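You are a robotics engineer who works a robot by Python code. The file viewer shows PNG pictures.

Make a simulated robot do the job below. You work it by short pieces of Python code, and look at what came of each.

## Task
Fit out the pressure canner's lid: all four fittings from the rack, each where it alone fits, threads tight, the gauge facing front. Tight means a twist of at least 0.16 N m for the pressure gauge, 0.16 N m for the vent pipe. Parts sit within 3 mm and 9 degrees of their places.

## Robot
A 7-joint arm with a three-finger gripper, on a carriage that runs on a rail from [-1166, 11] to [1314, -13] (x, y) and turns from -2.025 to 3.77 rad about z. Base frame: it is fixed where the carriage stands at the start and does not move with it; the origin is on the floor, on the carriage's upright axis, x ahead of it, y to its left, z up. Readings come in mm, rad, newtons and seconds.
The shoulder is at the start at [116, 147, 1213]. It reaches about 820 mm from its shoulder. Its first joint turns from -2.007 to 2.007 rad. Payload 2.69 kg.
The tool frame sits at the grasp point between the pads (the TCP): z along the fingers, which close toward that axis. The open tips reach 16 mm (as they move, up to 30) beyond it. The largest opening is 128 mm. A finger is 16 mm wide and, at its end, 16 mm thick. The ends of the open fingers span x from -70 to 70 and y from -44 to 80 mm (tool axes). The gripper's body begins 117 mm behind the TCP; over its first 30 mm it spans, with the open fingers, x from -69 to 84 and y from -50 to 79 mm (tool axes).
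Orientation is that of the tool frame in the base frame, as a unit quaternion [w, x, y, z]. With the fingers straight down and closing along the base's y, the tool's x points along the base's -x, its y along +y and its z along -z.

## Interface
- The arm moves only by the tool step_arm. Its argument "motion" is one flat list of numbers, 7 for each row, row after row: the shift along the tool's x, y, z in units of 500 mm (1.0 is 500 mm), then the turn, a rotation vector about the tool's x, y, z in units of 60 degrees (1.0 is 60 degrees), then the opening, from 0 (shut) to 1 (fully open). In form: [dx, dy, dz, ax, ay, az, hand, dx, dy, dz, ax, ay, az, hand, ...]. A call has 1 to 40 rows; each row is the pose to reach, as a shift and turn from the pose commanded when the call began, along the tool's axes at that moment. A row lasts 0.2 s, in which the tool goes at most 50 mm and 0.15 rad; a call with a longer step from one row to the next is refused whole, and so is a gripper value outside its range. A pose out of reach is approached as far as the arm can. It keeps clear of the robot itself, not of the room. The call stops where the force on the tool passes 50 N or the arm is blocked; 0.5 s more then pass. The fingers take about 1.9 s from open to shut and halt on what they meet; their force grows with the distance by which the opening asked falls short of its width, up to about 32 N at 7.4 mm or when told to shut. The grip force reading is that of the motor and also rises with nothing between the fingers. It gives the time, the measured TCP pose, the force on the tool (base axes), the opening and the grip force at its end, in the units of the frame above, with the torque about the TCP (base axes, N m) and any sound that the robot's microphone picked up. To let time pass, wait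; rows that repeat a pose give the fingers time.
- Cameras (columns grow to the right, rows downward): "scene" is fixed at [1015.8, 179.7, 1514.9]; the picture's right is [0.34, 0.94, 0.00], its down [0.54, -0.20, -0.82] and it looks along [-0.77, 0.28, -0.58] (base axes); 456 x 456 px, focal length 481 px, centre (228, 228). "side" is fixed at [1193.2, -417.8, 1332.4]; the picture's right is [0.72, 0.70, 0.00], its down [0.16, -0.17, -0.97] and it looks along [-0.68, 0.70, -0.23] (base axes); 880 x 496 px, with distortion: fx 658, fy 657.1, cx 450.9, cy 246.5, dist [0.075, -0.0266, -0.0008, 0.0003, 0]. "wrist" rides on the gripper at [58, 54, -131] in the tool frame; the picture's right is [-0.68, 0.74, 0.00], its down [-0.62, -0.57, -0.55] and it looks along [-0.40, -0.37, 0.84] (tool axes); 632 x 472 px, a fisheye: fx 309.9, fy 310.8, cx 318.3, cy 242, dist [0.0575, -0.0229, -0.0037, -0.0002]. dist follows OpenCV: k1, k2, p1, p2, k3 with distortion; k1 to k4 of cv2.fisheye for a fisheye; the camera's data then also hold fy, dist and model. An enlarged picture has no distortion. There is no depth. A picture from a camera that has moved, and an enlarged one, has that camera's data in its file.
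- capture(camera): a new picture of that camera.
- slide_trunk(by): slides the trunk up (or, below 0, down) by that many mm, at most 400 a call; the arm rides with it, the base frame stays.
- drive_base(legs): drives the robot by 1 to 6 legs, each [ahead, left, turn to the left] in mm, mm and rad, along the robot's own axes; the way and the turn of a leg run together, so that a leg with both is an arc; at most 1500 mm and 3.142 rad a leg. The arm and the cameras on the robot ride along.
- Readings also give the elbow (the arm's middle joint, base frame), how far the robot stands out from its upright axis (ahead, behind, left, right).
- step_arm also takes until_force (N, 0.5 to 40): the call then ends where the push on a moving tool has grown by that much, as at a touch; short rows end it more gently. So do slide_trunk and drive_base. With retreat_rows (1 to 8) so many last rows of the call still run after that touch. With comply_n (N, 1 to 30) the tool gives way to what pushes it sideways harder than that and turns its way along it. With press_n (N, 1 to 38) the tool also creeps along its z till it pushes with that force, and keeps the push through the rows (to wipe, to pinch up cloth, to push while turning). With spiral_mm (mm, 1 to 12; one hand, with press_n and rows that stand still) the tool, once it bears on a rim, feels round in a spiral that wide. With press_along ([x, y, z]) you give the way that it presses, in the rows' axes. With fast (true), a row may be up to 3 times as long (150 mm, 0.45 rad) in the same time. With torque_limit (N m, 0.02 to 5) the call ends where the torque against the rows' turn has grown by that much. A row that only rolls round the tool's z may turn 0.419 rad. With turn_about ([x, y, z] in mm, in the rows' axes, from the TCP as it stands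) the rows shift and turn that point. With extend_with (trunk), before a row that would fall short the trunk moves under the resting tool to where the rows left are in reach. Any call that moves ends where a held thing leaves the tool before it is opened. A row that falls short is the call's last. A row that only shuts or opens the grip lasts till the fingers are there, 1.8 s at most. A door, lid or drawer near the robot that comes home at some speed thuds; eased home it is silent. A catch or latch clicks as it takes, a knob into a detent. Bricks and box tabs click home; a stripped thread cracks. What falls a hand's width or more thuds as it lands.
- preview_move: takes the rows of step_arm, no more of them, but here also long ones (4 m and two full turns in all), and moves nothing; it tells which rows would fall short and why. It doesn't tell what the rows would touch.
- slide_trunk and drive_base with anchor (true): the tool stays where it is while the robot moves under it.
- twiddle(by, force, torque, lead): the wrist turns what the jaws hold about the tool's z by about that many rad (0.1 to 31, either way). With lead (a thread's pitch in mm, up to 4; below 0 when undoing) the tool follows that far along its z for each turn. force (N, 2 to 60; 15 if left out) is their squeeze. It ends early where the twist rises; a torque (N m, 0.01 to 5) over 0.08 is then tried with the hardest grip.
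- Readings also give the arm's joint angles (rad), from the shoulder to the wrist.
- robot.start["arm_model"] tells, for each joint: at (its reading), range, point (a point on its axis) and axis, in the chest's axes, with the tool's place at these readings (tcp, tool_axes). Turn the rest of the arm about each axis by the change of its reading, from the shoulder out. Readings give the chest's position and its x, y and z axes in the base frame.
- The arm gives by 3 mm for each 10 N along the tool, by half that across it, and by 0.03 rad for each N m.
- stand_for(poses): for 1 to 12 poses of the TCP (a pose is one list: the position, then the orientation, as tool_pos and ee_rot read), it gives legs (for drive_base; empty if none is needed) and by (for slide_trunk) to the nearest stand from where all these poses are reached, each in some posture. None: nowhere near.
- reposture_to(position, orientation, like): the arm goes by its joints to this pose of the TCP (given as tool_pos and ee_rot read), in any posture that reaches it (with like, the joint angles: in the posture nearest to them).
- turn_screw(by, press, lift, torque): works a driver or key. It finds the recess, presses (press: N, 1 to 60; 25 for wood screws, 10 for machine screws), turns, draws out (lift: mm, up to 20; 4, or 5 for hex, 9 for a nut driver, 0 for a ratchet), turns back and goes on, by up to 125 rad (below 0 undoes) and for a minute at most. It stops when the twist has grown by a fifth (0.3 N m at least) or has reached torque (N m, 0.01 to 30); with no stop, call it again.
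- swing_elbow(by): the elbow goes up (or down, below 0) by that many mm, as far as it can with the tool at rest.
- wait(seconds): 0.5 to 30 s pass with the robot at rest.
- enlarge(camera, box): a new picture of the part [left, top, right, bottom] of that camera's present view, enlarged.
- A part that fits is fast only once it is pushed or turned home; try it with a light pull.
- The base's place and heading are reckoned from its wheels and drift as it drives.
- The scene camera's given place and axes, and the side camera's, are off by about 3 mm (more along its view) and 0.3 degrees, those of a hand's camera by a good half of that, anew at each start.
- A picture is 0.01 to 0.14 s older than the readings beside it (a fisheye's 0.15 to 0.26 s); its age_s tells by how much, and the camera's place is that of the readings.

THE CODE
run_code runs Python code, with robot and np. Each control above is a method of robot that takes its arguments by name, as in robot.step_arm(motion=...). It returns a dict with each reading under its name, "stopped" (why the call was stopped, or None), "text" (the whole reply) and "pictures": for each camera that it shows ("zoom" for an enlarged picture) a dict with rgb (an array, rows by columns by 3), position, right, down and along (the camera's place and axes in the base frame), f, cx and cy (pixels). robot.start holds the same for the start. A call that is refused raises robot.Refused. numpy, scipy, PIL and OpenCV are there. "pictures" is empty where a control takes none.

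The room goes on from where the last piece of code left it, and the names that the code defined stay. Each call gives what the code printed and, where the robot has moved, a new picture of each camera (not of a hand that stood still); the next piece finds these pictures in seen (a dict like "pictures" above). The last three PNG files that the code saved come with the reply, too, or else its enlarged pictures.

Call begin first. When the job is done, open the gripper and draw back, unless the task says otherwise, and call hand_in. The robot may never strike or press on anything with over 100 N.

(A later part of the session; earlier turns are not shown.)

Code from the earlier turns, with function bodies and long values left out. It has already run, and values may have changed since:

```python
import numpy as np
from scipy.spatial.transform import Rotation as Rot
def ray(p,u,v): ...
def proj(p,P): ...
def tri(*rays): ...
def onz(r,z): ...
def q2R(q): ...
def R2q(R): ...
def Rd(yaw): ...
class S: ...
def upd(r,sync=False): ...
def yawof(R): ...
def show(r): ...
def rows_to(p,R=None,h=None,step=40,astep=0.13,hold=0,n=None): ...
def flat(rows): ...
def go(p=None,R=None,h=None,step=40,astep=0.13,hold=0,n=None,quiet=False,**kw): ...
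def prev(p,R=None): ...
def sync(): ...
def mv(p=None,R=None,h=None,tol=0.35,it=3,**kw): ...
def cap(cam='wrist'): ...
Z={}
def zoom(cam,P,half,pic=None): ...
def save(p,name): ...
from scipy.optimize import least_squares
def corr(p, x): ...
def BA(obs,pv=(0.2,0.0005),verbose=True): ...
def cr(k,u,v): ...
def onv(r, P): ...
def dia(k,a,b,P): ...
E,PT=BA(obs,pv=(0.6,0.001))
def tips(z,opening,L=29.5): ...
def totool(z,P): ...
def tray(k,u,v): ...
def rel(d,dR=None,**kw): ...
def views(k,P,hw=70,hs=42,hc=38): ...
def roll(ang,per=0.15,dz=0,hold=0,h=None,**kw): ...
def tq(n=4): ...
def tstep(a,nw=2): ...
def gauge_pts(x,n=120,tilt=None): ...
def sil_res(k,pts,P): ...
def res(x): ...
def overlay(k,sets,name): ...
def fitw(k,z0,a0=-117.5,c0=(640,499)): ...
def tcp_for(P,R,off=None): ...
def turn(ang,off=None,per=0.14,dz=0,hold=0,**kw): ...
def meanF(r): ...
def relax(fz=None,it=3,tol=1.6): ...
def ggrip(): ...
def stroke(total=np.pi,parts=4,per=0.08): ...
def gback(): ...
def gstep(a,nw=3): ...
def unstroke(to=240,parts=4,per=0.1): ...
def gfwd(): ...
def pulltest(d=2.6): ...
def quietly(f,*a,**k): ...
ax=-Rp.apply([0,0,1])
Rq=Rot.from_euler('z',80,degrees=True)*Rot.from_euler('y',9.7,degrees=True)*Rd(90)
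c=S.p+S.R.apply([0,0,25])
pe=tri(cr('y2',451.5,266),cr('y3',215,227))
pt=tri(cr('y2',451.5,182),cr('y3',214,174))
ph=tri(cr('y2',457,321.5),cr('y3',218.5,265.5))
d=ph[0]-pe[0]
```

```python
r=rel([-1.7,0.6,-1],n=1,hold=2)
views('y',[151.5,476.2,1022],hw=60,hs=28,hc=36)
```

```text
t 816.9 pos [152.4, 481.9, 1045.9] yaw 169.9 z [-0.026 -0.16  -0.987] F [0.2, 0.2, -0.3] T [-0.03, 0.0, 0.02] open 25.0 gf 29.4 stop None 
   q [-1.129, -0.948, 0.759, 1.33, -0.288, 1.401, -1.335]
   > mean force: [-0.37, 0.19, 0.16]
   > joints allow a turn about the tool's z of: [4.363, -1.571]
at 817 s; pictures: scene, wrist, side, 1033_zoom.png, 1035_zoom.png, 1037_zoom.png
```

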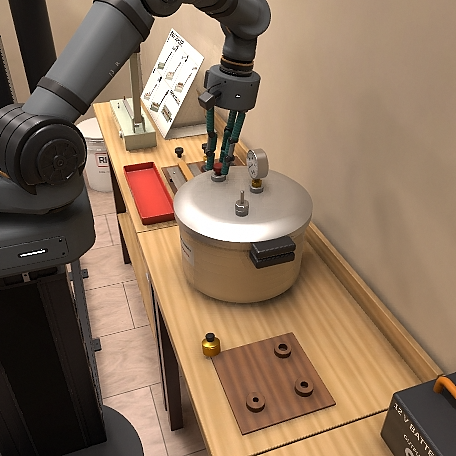

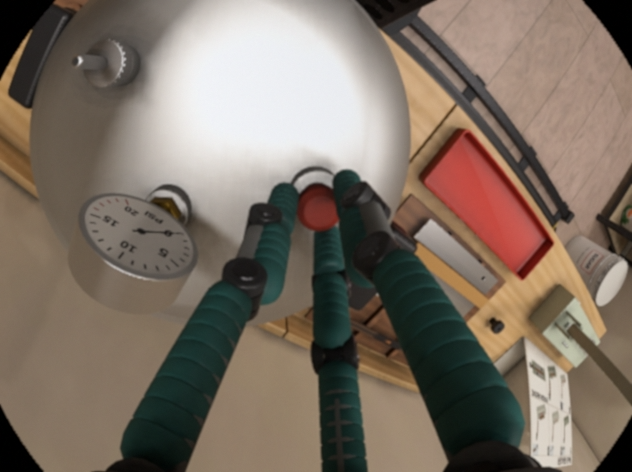

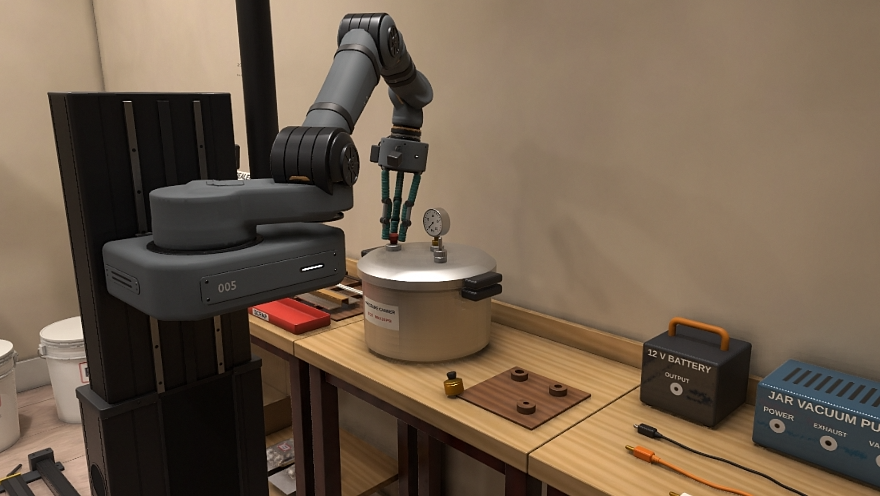

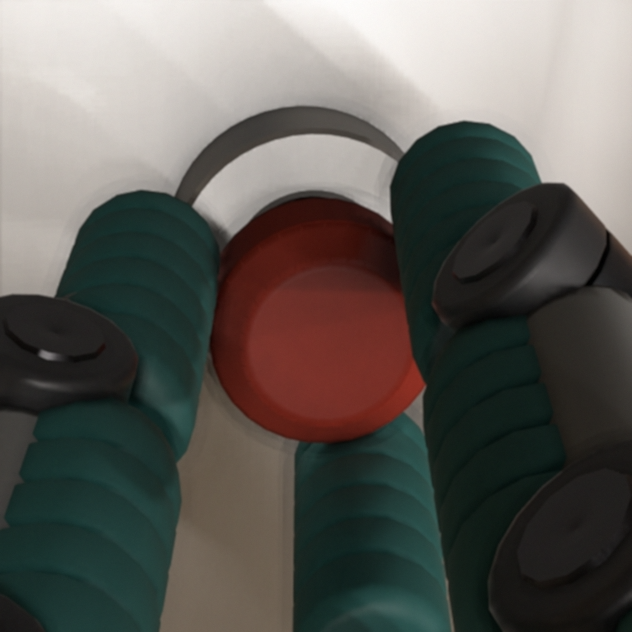

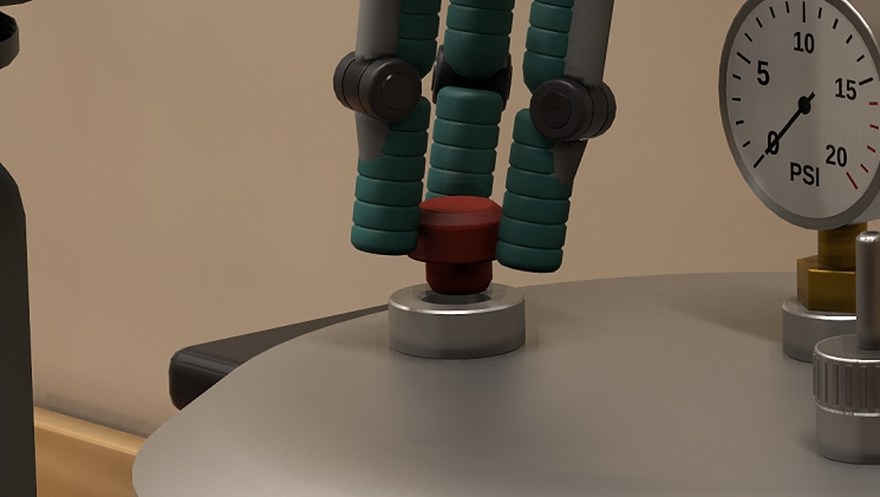

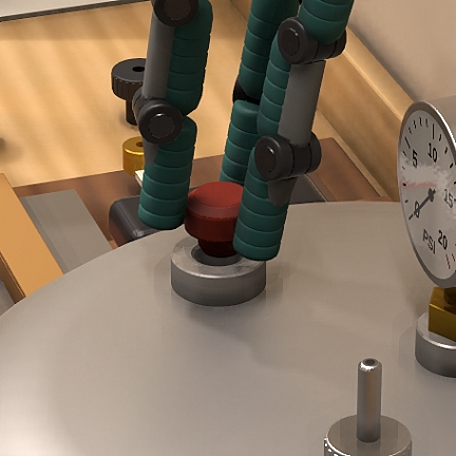

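```python
r=rel([-0.3,-0.4,-1],n=1,hold=1)
r=rel([0,0,-12],n=12,until_force=6)
r=robot.wait(seconds=0.5); upd(r); show(r)
views('y',[151.5,476.2,1022],hw=60,hs=28,hc=36)
```

```text
t 817.4 pos [153.6, 480.9, 1045.8] yaw 169.9 z [-0.026 -0.16  -0.987] F [-0.2, 0.6, 0.3] T [0.0, -0.03, -0.03] open 25.0 gf 28.5 stop None 
   q [-1.129, -0.949, 0.761, 1.33, -0.288, 1.398, -1.335]
   > joints allow a turn about the tool's z of: [4.363, -1.571]
t 819.4 pos [152.3, 480.5, 1041.6] yaw 169.9 z [-0.026 -0.16  -0.987] F [0.4, -0.9, 0.4] T [0.0, 0.04, -0.03] open 25.0 gf 29.0 stop stopped in row 7: the force on the tool changed by as much as was asked; the commanded pose now lies on the row's line, as far along as the tool got 
   q [-1.124, -0.956, 0.764, 1.337, -0.281, 1.384, -1.328]
   > joints allow a turn about the tool's z of: [4.363, -1.571]
   > stopped in row 7: the force on the tool changed by as much as was asked; the commanded pose now lies on the row's line, as far along as the tool got
t 819.9 pos [152.3, 480.5, 1041.6] yaw 169.9 z [-0.026 -0.16  -0.987] F [-0.3, 0.8, 0.6] T [0.02, 0.0, -0.01] open 25.0 gf 28.8 stop None 
   q [-1.124, -0.956, 0.764, 1.337, -0.281, 1.384, -1.328]
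   > mean force: [-0.48, 0.07, -0.32]
at 820 s; pictures: scene, wrist, side, 1043_zoom.png, 1045_zoom.png, 1047_zoom.png
```

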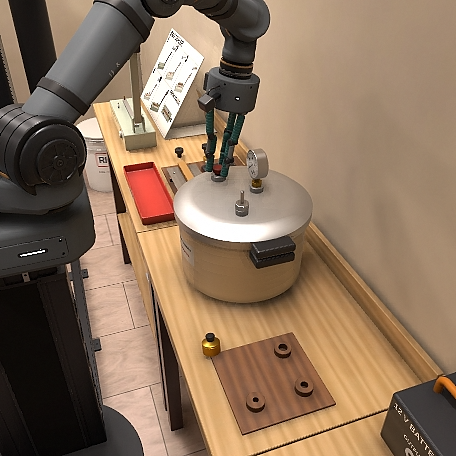

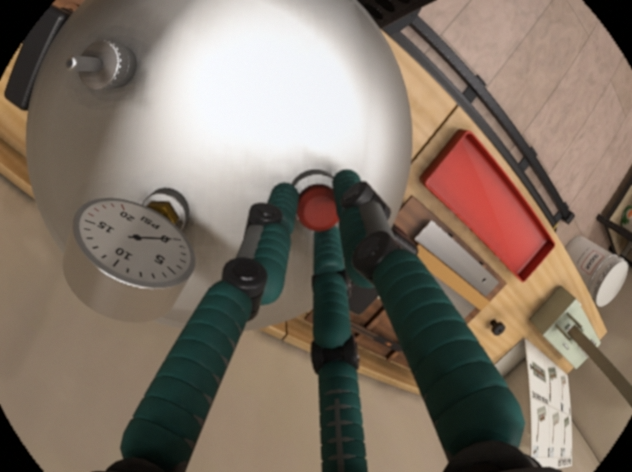

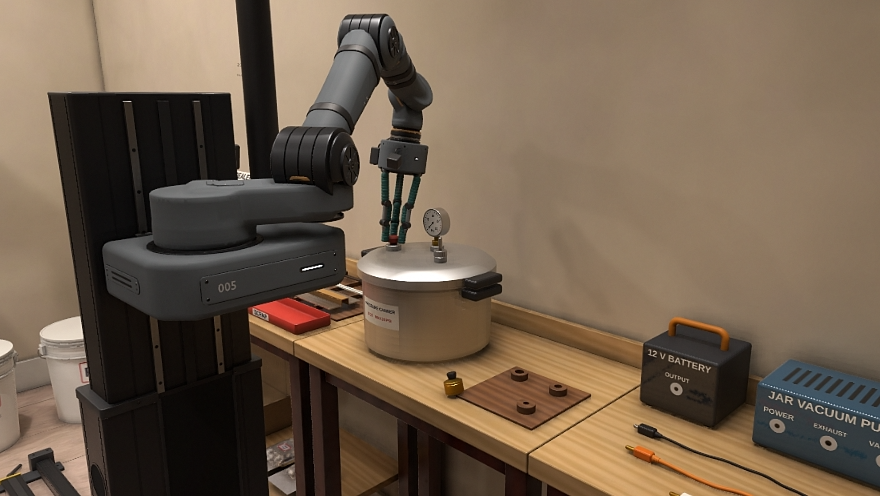

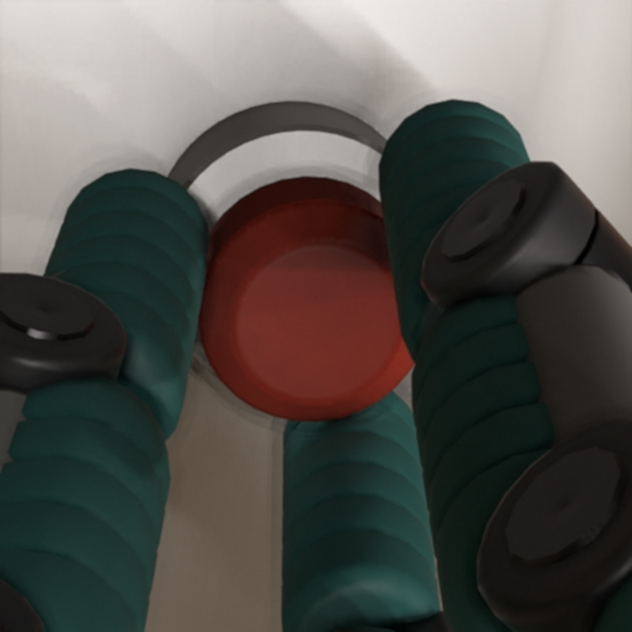

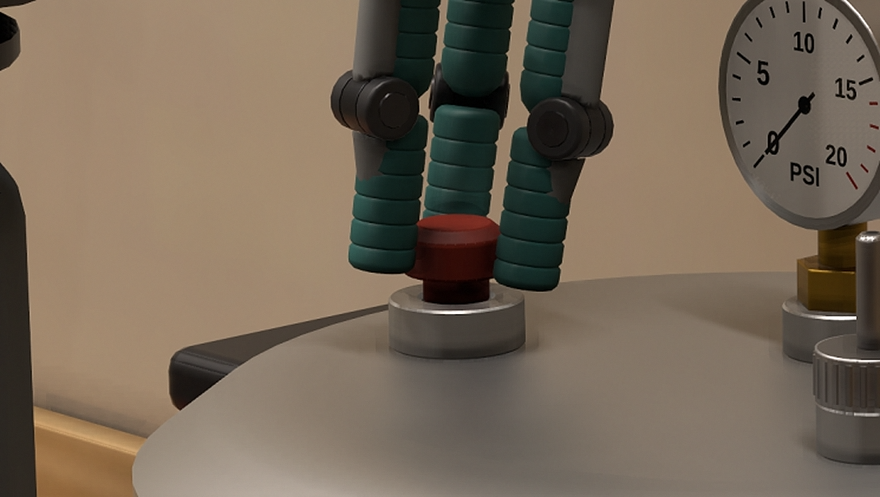

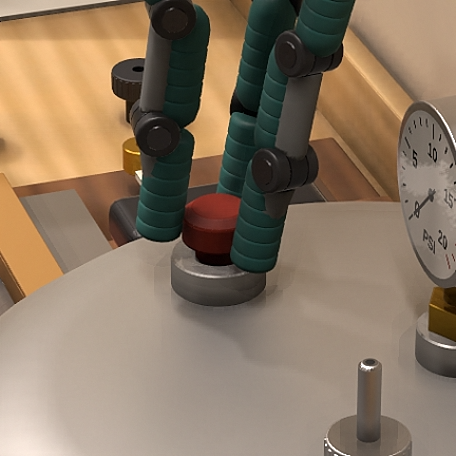

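```python
for i in range(9):
    r=rel([0,0,-1],n=1,hold=3,quiet=True); F=meanF(r)
    ex=[l for l in r['text'].split('\n') if not any(l.startswith(k) for k in ['clock','tool_pos','ee_rot','ft_force','wrist_torque','opening','gripper_force','joint','elbow','trunk travel','robot x','stands out','chest','at ','mean force'])]
    print(r['tool_pos'],F,r['wrist_torque'],r['opening'],ex)
    if np.hypot(F[0],F[1])>2.5:
        r=rel([F[0]*0.17,F[1]*0.17,0],n=1,hold=2,quiet=True)
    if F[2]>14 or r['tool_pos'][2]<1038: break
views('y',[151.5,476.2,1022],hw=60,hs=28,hc=36)
```

```text
[152.4, 480.5, 1041.6] [0.03 0.06 2.41] [-0.01, 0.0, 0.0] 25.0 []
[152.3, 480.5, 1041.6] [ 1.37 -0.47  5.05] [-0.07, -0.05, 0.03] 25.0 []
[152.3, 480.5, 1041.1] [ 1.57 -0.68  6.46] [-0.05, -0.03, 0.0] 25.0 []
[153.3, 481.2, 1040.6] [ 1.99 -0.95  6.82] [0.01, -0.06, 0.01] 25.0 []
[152.6, 480.4, 1040.2] [ 1.44 -0.24  9.01] [-0.02, -0.06, 0.03] 25.0 []
[152.6, 480.4, 1040.1] [ 1.51 -0.62  9.04] [-0.07, -0.05, 0.01] 25.0 []
[152.5, 480.1, 1039.1] [ 0.99 -1.17 11.11] [-0.04, -0.01, -0.01] 25.0 []
[152.2, 481.0, 1037.6] [ 1.94 -0.8  11.93] [-0.06, -0.09, -0.02] 25.0 []
at 827 s; pictures: scene, wrist, side, 1058_zoom.png, 1060_zoom.png, 1062_zoom.png
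```

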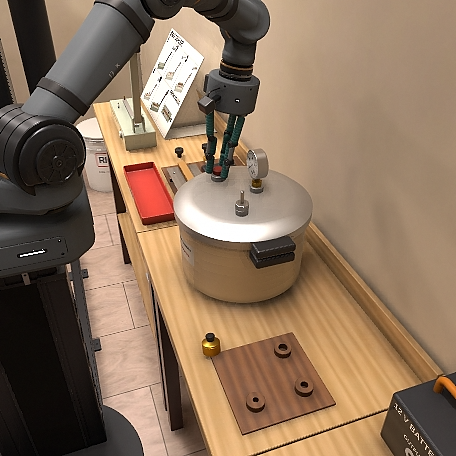

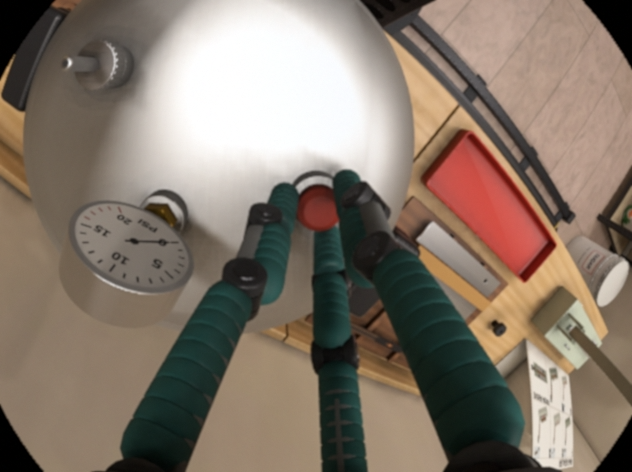

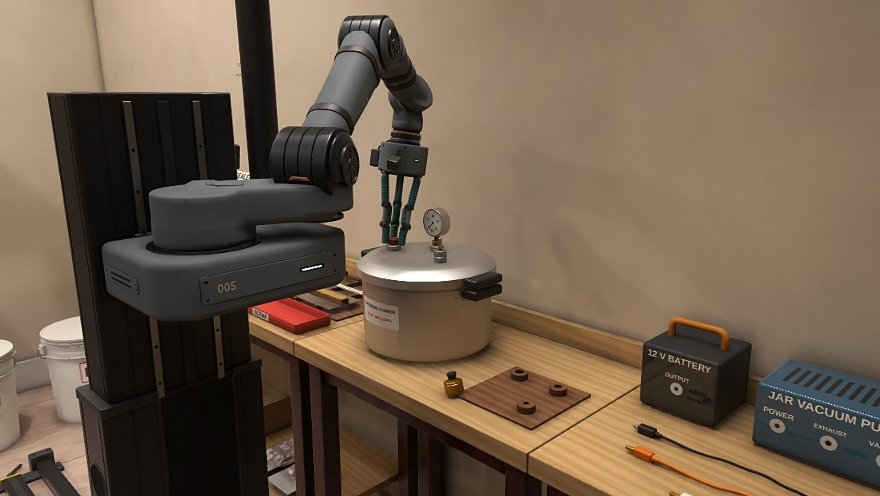

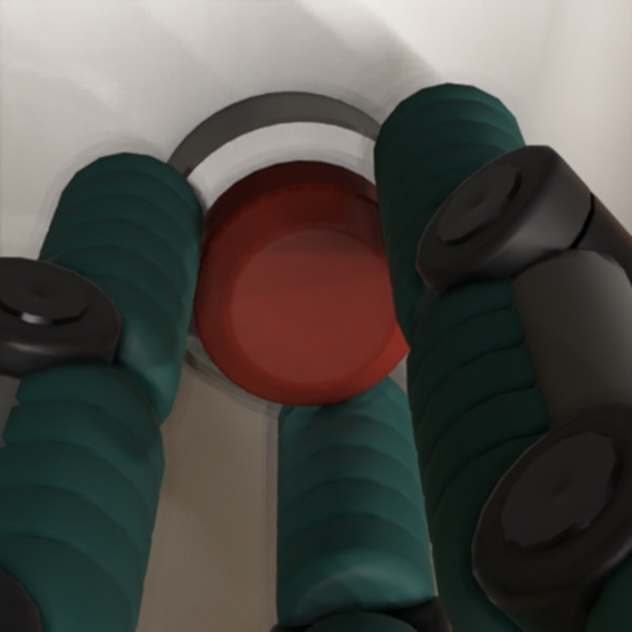

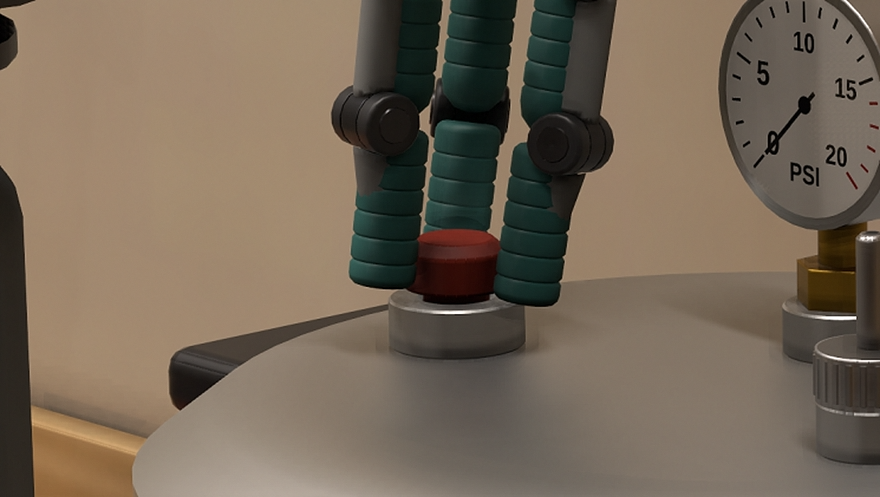

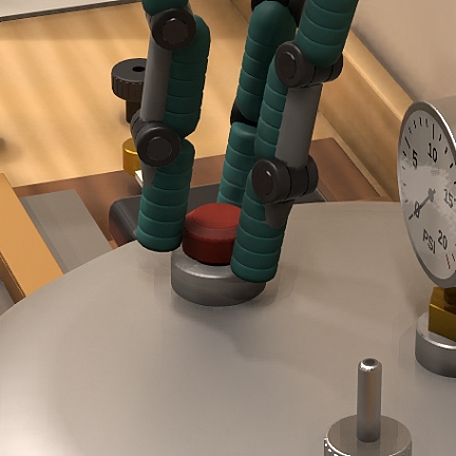

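```python
r=rel([0,0,3.4],n=2,hold=2)
r=go(h=40/128,hold=2)
r=rel(-S.R.apply([0,0,1])*30,step=8,quiet=True)
sync()
r=go([151.8,476.8,1066],Rd(170),h=40/128,n=6,hold=1,quiet=True)
r=go(h=0.02,hold=2)
views('y',[151.5,476.2,1022],hw=60,hs=28,hc=36)
```

```text
t 828.0 pos [152.2, 481.0, 1037.6] yaw 169.7 z [-0.026 -0.16  -0.987] F [1.8, -1.6, 2.3] T [-0.03, -0.04, -0.05] open 25.0 gf 29.1 stop None 
   q [-1.124, -0.958, 0.773, 1.337, -0.279, 1.374, -1.323]
   > mean force: [1.33, -0.7, 2.42]
   > joints allow a turn about the tool's z of: [4.363, -1.571]
t 829.0 pos [152.3, 481.4, 1036.6] yaw 169.7 z [-0.026 -0.16  -0.987] F [-0.4, 0.4, 1.0] T [-0.04, 0.0, -0.03] open 40.0 gf 0.0 stop None 
   q [-1.124, -0.958, 0.777, 1.337, -0.278, 1.372, -1.321]
   > mean force: [0.41, 0.08, 0.85]
   > joints allow a turn about the tool's z of: [4.363, -1.571]
t 833.1 pos [149.8, 476.0, 1065.4] yaw 170.2 z [-0.007 -0.007 -1.   ] F [-0.4, 0.6, 0.1] T [-0.01, 0.03, -0.02] open 3.3 gf 1.6 stop None 
   q [-1.052, -1.115, 0.632, 1.471, -0.325, 1.223, -1.15]
   > mean force: [-0.2, -0.16, -0.02]
   > joints allow a turn about the tool's z of: [4.014, -1.745]
at 833 s; pictures: scene, wrist, side, 1070_zoom.png, 1072_zoom.png, 1074_zoom.png
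```

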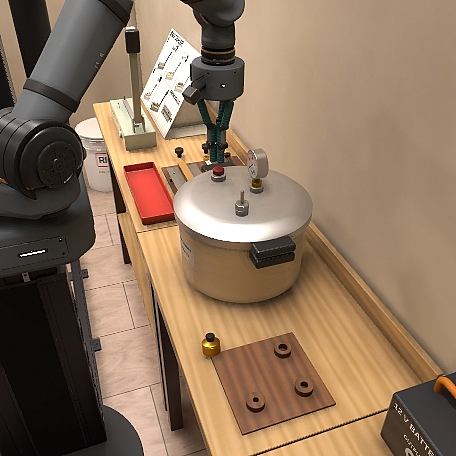

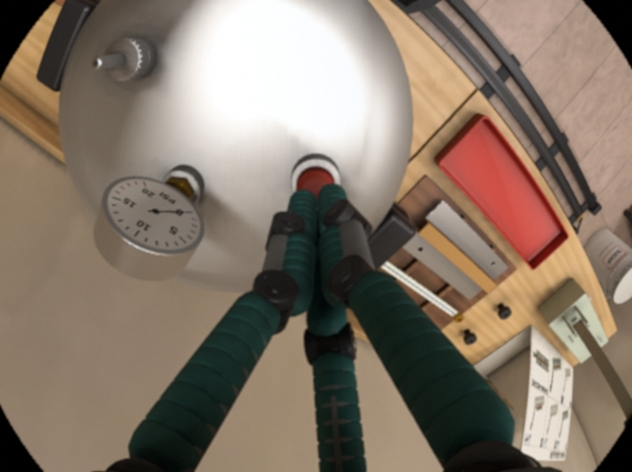

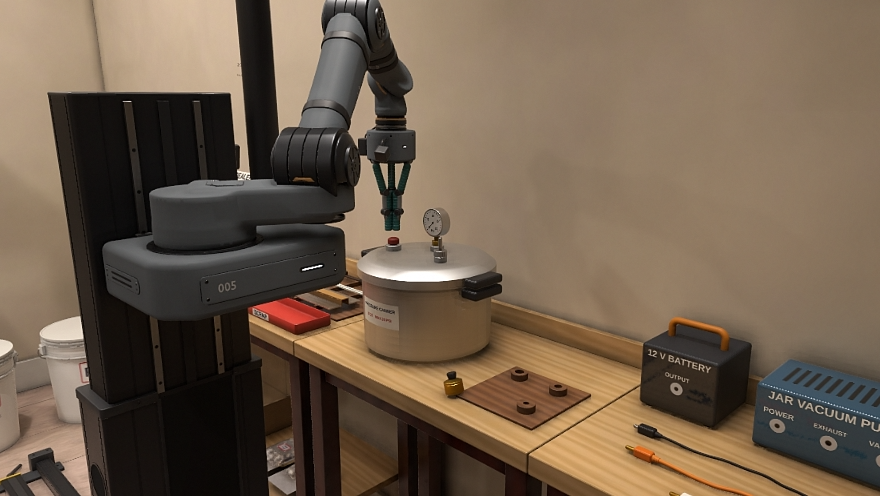

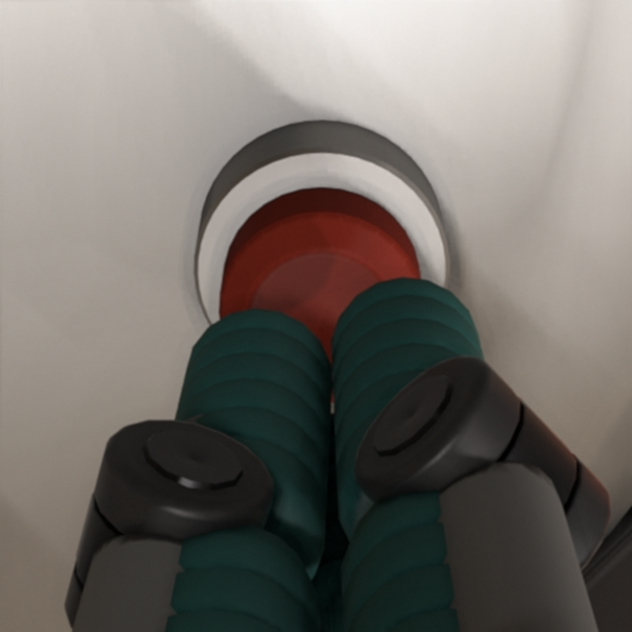

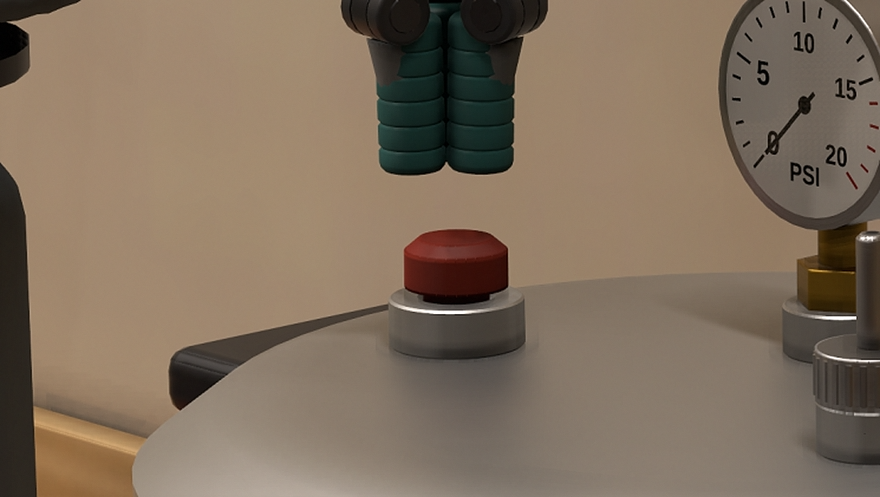

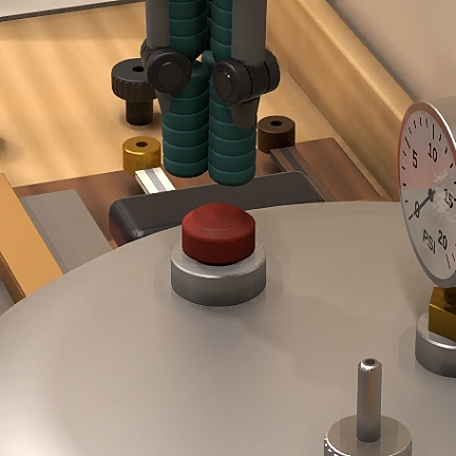

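```python
def extra(r): return [l for l in r['text'].split('\n') if not any(l.startswith(k) for k in ['clock','tool_pos','ee_rot','ft_force','wrist_torque','opening','gripper_force','joint','elbow','trunk travel','robot x','stands out','chest','at ','mean force'])]
r=rel([1.6,2.0,-8],h=0,n=2,hold=2)
r=rel([0,0,-12],n=12,until_force=4)
for i in range(14):
    r=rel([0,0,-1],n=1,hold=3,quiet=True); F=meanF(r)
    print(r['tool_pos'],F,r['wrist_torque'],r['opening'],extra(r))
    if F[2]>25 or r['stopped']: break
views('y',[151.5,476.2,1022],hw=60,hs=28,hc=36)
```

```text
t 834.0 pos [153.1, 477.9, 1057.8] yaw 170.4 z [-0.007 -0.007 -1.   ] F [0.2, -0.2, 0.3] T [-0.01, 0.01, -0.04] open 2.5 gf 31.8 stop None 
   q [-1.044, -1.117, 0.649, 1.475, -0.316, 1.199, -1.148]
   > mean force: [0.17, 0.13, 0.03]
   > joints allow a turn about the tool's z of: [4.014, -1.745]
t 837.2 pos [151.9, 478.3, 1048.1] yaw 170.2 z [-0.009 -0.007 -1.   ] F [0.5, -0.4, 0.1] T [0.02, -0.01, -0.03] open 2.5 gf 32.3 stop stopped in row 12: the force on the tool changed by as much as was asked; the commanded pose now lies on the row's line, as far along as the tool got 
   q [-1.038, -1.126, 0.668, 1.484, -0.305, 1.166, -1.134]
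   > joints allow a turn about the tool's z of: [4.014, -1.745]
   > stopped in row 12: the force on the tool changed by as much as was asked; the commanded pose now lies on the row's line, as far along as the tool got
[151.9, 478.3, 1048.1] [-0.09 -0.13  2.4 ] [0.0, 0.0, 0.01] 2.5 []
[151.8, 478.2, 1048.0] [-1.25  0.65  4.56] [0.04, 0.06, -0.01] 2.5 []
[151.8, 478.3, 1047.9] [-1.55 -1.34  6.66] [-0.03, 0.09, 0.04] 2.5 []
[151.9, 478.3, 1047.9] [-0.99 -1.1   9.03] [-0.07, 0.04, -0.03] 2.5 []
[151.4, 478.4, 1046.3] [-0.78 -0.94  9.89] [-0.03, 0.05, -0.01] 2.5 ['heard: snap']
[151.9, 478.1, 1045.9] [-1.36 -1.17  9.56] [-0.05, 0.03, 0.02] 2.5 []
[151.8, 478.1, 1045.6] [-1.3  -0.95 10.9 ] [-0.05, 0.0, -0.01] 2.5 []
[151.7, 478.0, 1045.4] [-1.49 -1.27 13.25] [-0.04, 0.0, -0.01] 2.5 []
[151.7, 477.8, 1045.4] [-0.36  0.27 16.06] [0.0, -0.03, 0.04] 2.5 []
[151.7, 477.9, 1045.4] [-1.08 -1.02 17.84] [-0.05, -0.02, 0.01] 2.5 []
[151.0, 478.0, 1045.4] [-0.54 -1.28 20.17] [-0.01, -0.02, -0.02] 2.5 []
[151.0, 477.9, 1045.4] [-0.39 -1.31 22.27] [-0.05, -0.02, -0.02] 2.5 []
[151.0, 477.9, 1045.4] [-0.41 -1.5  22.11] [-0.05, -0.04, 0.01] 2.5 []
[151.1, 477.9, 1045.3] [-1.73 -0.42 26.2 ] [-0.05, 0.0, 0.0] 2.5 []
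at 850 s; pictures: scene, wrist, side, 1093_zoom.png, 1095_zoom.png, 1097_zoom.png
```

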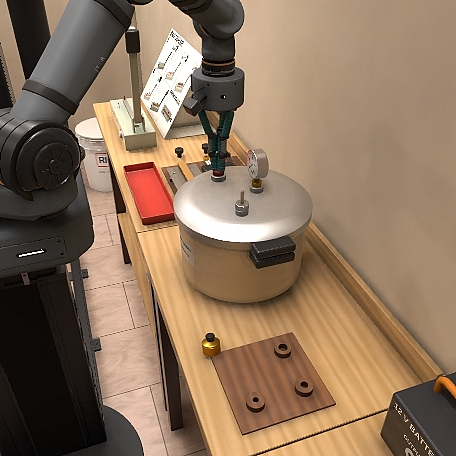

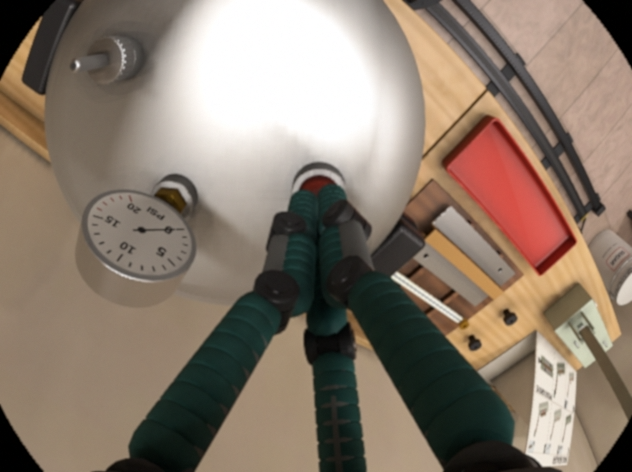

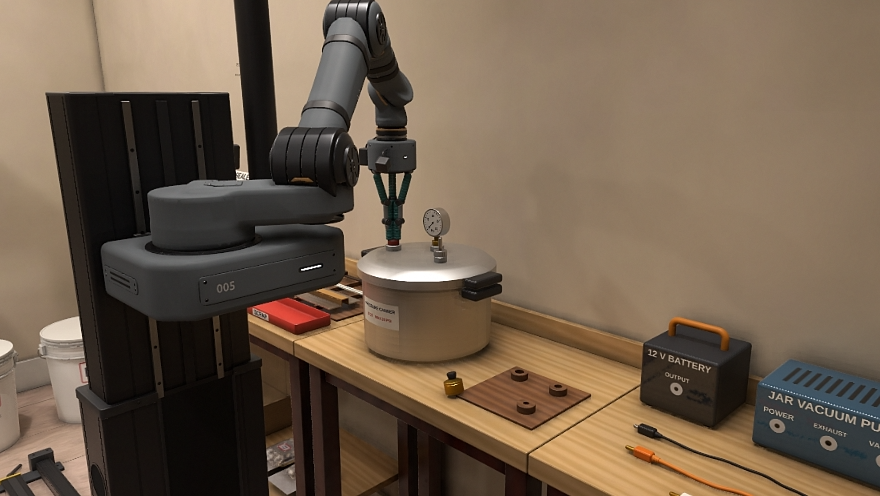

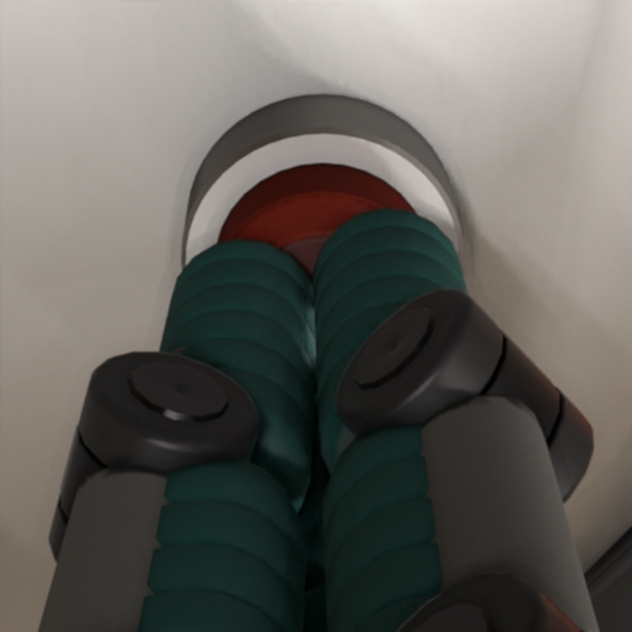

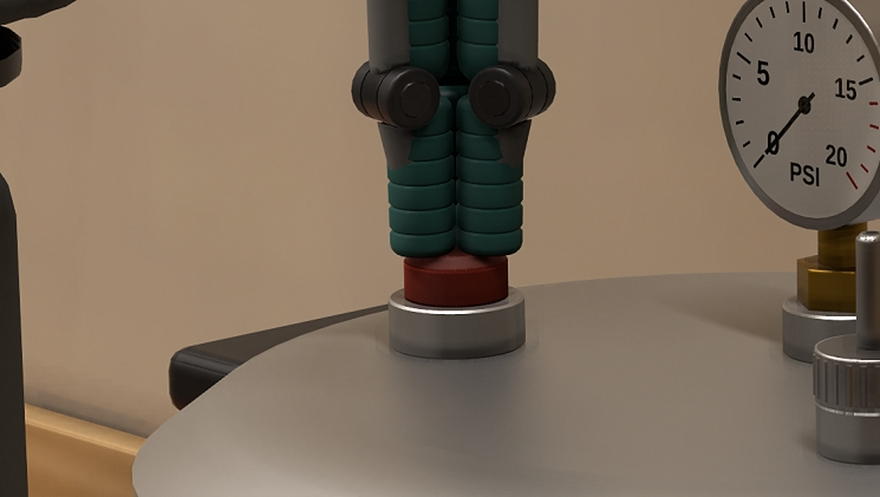

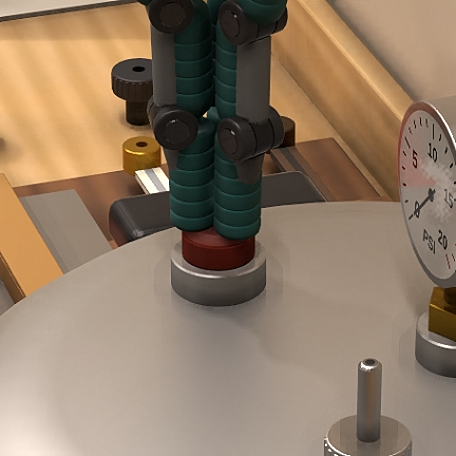

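```python
r=rel([0,0,12],n=4,quiet=True)
r=rel([0,0,110],step=25,quiet=True)
sync()
r=go([300,420,1160],Rd(170),h=56/128,step=30,quiet=True)
r=go([440,365,1100],Rd(170),step=30,quiet=True)
sync()
r=go([438,362,915],Rd(170),step=25,hold=2)
views('z',[440,362,825],hw=45,hs=26,hc=30)
```

```text
t 851.3 pos [152.7, 477.5, 1046.4] yaw 170.2 z [-0.001 -0.008 -1.   ] F [-0.6, -0.4, 0.9] T [0.04, -0.02, 0.01] open 2.5 gf 32.0 stop stopped in row 4: the held thing left the tool; the commanded pose is now the measured one 
   q [-1.038, -1.126, 0.674, 1.484, -0.311, 1.162, -1.131]
   > joints allow a turn about the tool's z of: [4.014, -1.745]
   > stopped in row 4: the held thing left the tool; the commanded pose is now the measured one
t 858.0 pos [437.0, 362.7, 918.5] yaw 169.7 z [ 0.002  0.002 -1.   ] F [-0.5, -1.4, 0.6] T [0.02, -0.02, 0.0] open 55.5 gf 0.0 stop None 
   q [-0.387, -1.237, 0.721, 2.171, -0.084, 0.288, -1.4]
   > mean force: [-0.01, 0.34, -0.81]
   > joints allow a turn about the tool's z of: [4.363, -1.571]
at 858 s; pictures: scene, wrist, side, 1105_zoom.png, 1107_zoom.png, 1109_zoom.png
```

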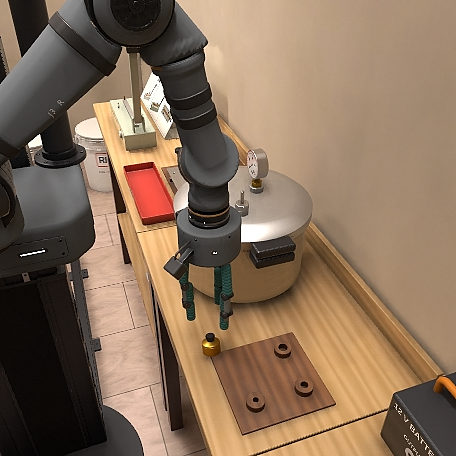

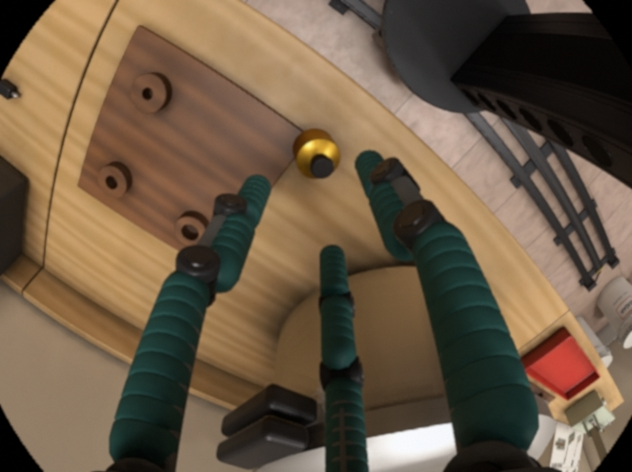

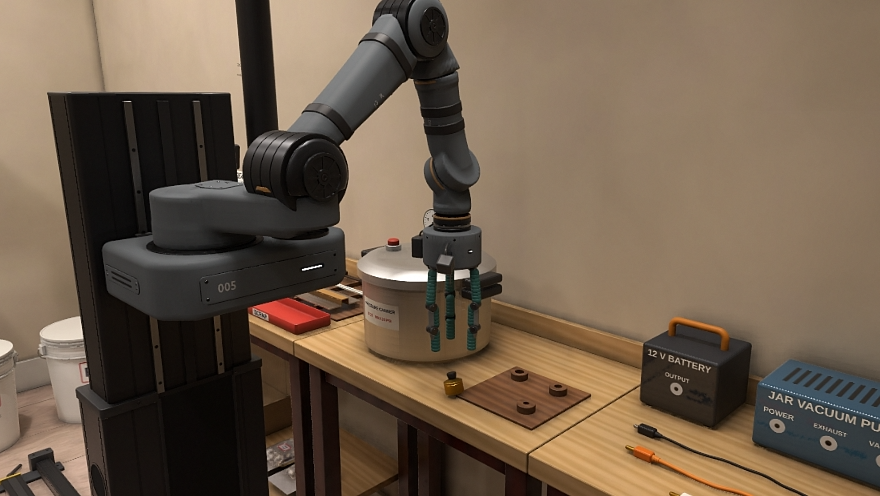

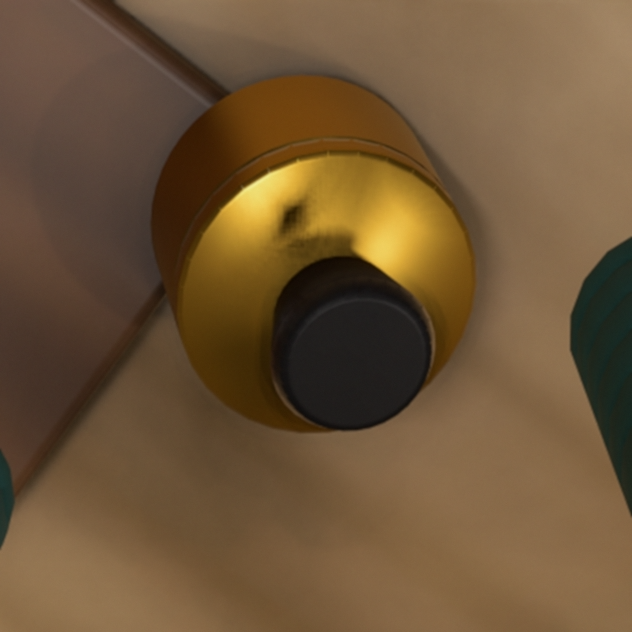

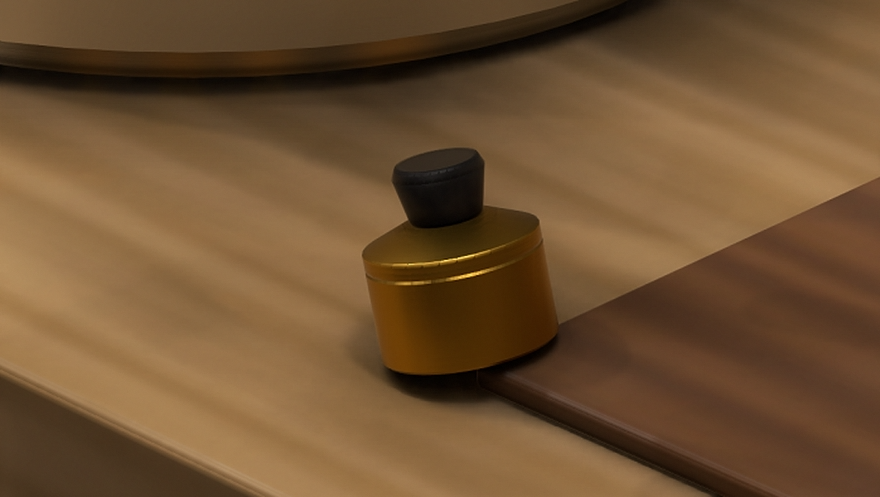

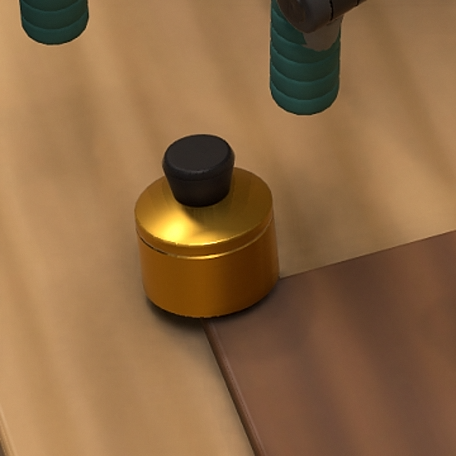

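```python
wsil={'z2':[(362,256),(370,300),(383,365),(410,374),(470,372),(530,354),(558,328),(549,272),(539,222),(510,207),(385,231)],
'z3':[(135,207),(138,250),(144,295),(165,312),(205,319),(250,308),(279,275),(276,235),(271,193),(250,171),(150,183)],
'z1':[(151,220),(170,150),(230,93),(300,74),(380,98),(435,170),(475,270),(460,345),(300,432),(220,400),(175,315)],
'd2':[(155,425),(180,360),(215,318),(255,311),(320,335),(351,390),(335,455),(310,492),(165,460)],
'a2':[(170,154),(230,164),(285,200),(306,250),(290,305),(255,326),(195,333),(140,308),(122,177)]}
wtop={'z2':(437,161),'z3':(198.5,154),'z1':(358,363),'d2':(217.5,501.5),'a2':(137,245)}
wv=['z1','d2','a2']
def wmodel(x):
    Q=Rot.from_rotvec([x[3],x[4],0]); n=Q.apply([0,0,1.]); th=np.linspace(0,2*np.pi,120,endpoint=False)
    ring=Q.apply(np.c_[np.cos(th),np.sin(th),0*th])*x[5]
    return x[:3]+ring, x[:3]+ring+n*x[6], x[:3]+n*x[7], n
def res(x):
    b_,t_,kt,n=wmodel(x); out=[]
    for k in wsil:
        sh=np.r_[x[8+2*wv.index(k):10+2*wv.index(k)],0] if k in wv else np.zeros(3)
        sc=Z[k]['f']/np.linalg.norm(Z[k]['position']-x[:3])
        out+=list(sil_res(k,wsil[k],np.r_[b_,t_]+sh)/sc/0.25)
        out+=list((proj(corr(Z[k],E),kt+sh)[0]-wtop[k])/sc/0.15)
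    return out+list(x[8:]/1.2)
s=least_squares(res,[441.6,364.6,803,0.1,-0.1,17.2,22,38]+[0]*6,x_scale='jac'); WX=s.x
wn=wmodel(WX)[3]; print(WX.round(3),s.cost,'axis',wn,'tilt',np.degrees(np.arccos(wn[2])),'dir',np.degrees(np.arctan2(wn[1],wn[0])))
b_,t_,kt,n=wmodel(WX)
for k in ('z2','z3'): overlay(k,[b_,t_,[kt]],'ov_'+k+'.png')
```

```text
[ 4.46551e+02  3.60042e+02  8.06212e+02 -6.00000e-03 -2.53000e-01
  1.67380e+01  2.11490e+01  3.56010e+01 -5.50000e-02  2.66000e-01
 -9.30000e-01  1.54300e+00 -1.22900e+00 -8.08000e-01] 40.374223107896874 axis [-0.25058705  0.00585699  0.96807635] tilt 14.516303711211899 dir 178.6610645428429
at 858 s; pictures: ov_z2.png, ov_z3.png
```

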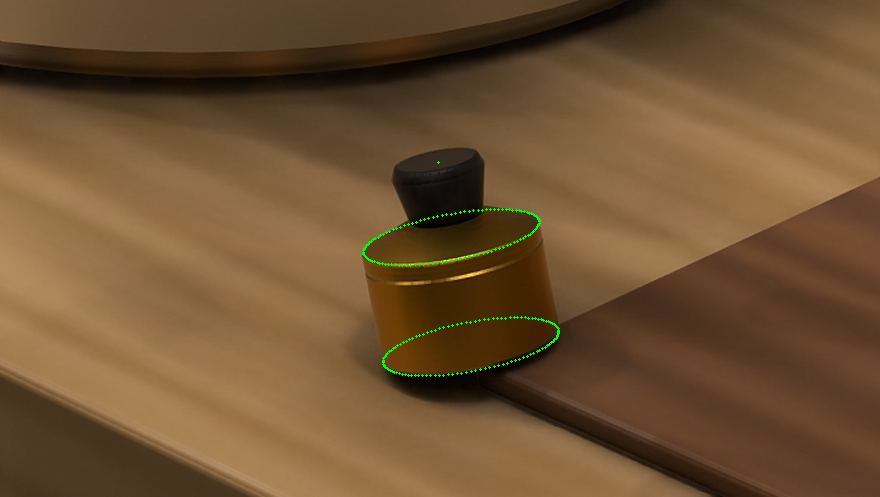

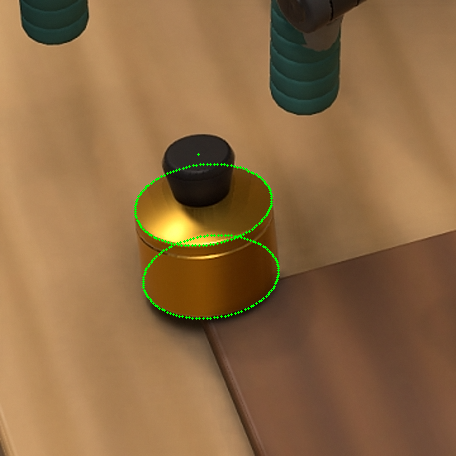

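```python
Rw=Rot.from_rotvec([WX[3],WX[4],0])*Rd(210)
Pw=WX[:3]+[0,0,-2.6]+wn*(8+29.7); print(Pw)
sync()
r=go([440,360,1000],Rd(210),h=46/128,step=25,quiet=True)
prev(Pw+wn*100,Rw)
r=go(Pw+wn*100,Rw,step=20,hold=1,quiet=True)
sync(); prev(Pw,Rw)
r=go(Pw+wn*36,Rw,step=10,hold=2,until_force=6)
views('aa',[440,360,835],hw=55,hs=36,hc=38)
Z['x4']=zoom('scene',[380,400,980],70); Z['x4']['cam']='scene'
```

```text
[437.10360627 360.26275281 840.10869389]
every row is in reach
every row is in reach
t 863.9 pos [429.7, 360.6, 873.9] yaw -151.2 z [ 0.252 -0.007 -0.968] F [0.6, -0.7, 0.1] T [0.03, -0.01, 0.02] open 45.6 gf 0.0 stop None 
   q [-0.344, -1.529, 0.922, 2.037, -0.853, 0.412, -1.168]
   > mean force: [0.14, -0.36, 0.05]
   > joints allow a turn about the tool's z of: [4.887, -3.142]
at 864 s; pictures: scene, wrist, side, 1119_zoom.png, 1121_zoom.png, 1123_zoom.png
```

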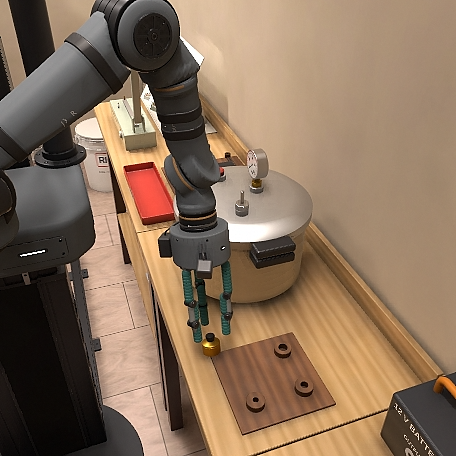

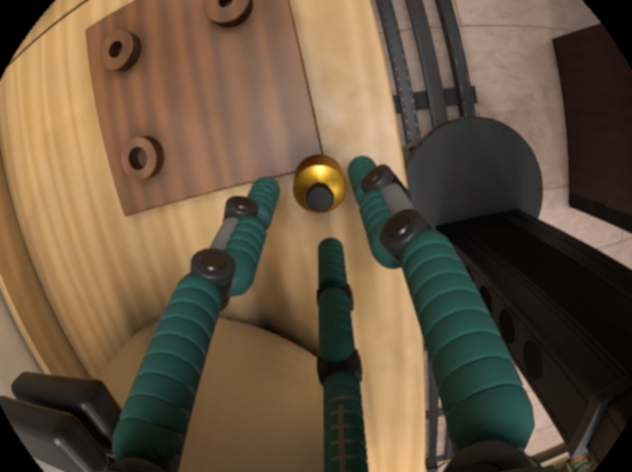

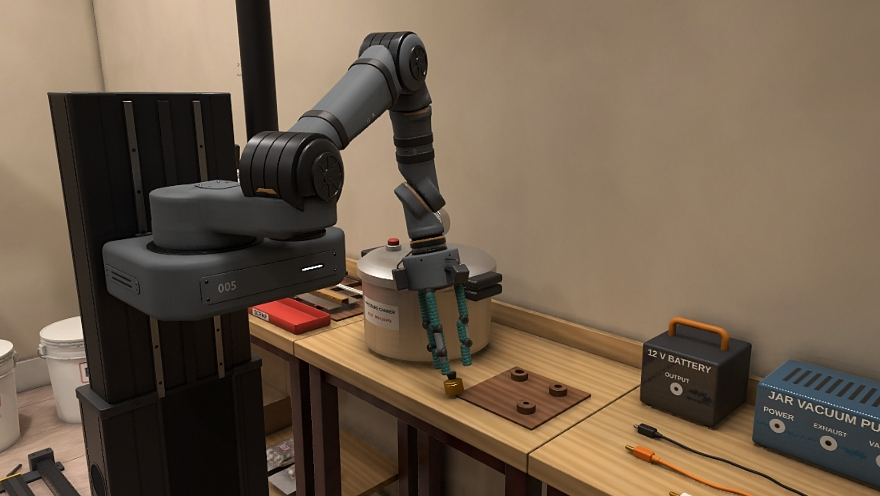

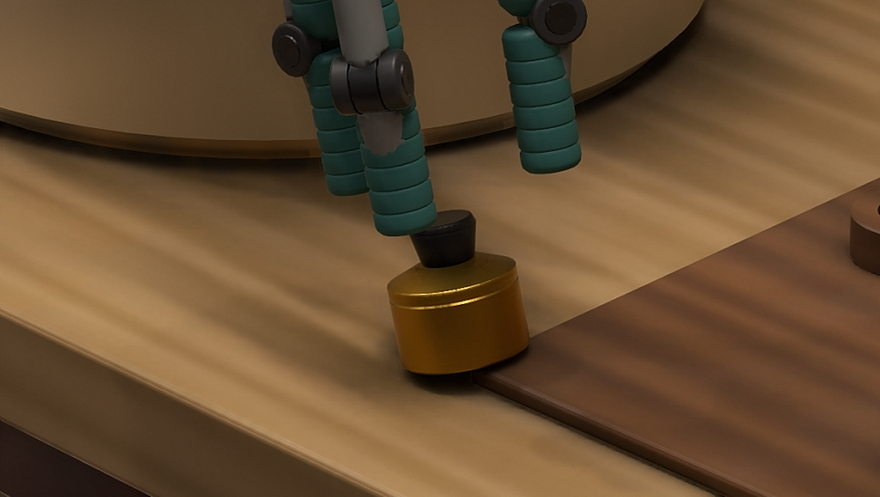

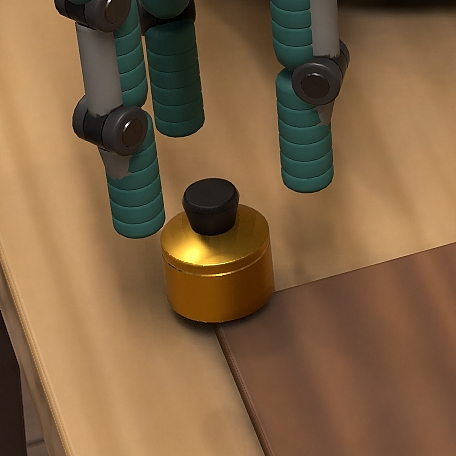

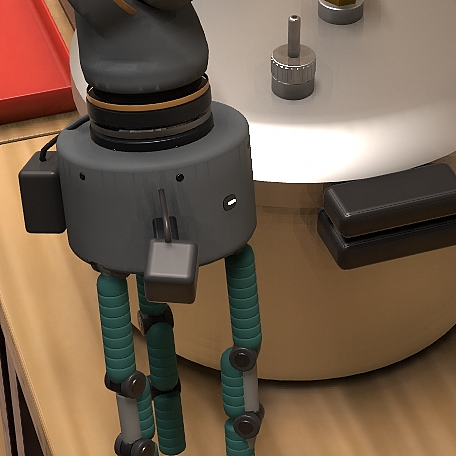

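```python
T=[tri(cr('aa2',*a_),cr('aa3',*b_)) for a_,b_ in [((405.5,223),(139,220)),((551,162),(308,176)),((355,184),(180,120))]]
cen=np.mean([t[0] for t in T],0); print(T,cen)
v=cen-WX[:3]; along=v@wn; lat=v-along*wn; print('along',along,'lat',lat)
r=rel(-lat*0.8,n=1,hold=1)
r=rel(-wn*(along-10),step=4,hold=1,until_force=3)
views('aa',[442,360,828],hw=60,hs=36,hc=38)
```

```text
[(array([450.6, 333.7, 852.7]), [0.03, 0.03]), (array([450.8, 387.3, 852.3]), [0.09, 0.09]), (array([405.1, 360.9, 840.3]), [0.02, 0.02])] [435.5        360.63333333 848.43333333]
along 43.64590152427243 lat [-0.11364038  0.33575542 -0.03144723]
t 864.4 pos [429.7, 360.6, 874.0] yaw -151.2 z [ 0.252 -0.007 -0.968] F [0.0, -0.7, -0.4] T [0.0, 0.0, 0.03] open 45.6 gf 0.0 stop None 
   q [-0.342, -1.531, 0.922, 2.037, -0.855, 0.412, -1.166]
   > joints allow a turn about the tool's z of: [4.887, -3.142]
t 866.6 pos [438.1, 359.9, 843.8] yaw -151.2 z [ 0.252 -0.007 -0.968] F [0.9, -0.3, -0.6] T [0.02, -0.01, -0.04] open 45.6 gf 0.1 stop None 
   q [-0.279, -1.571, 1.037, 1.957, -0.929, 0.38, -1.094]
   > joints allow a turn about the tool's z of: [4.887, -3.316]
at 867 s; pictures: scene, wrist, side, 1128_zoom.png, 1130_zoom.png, 1132_zoom.png
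```

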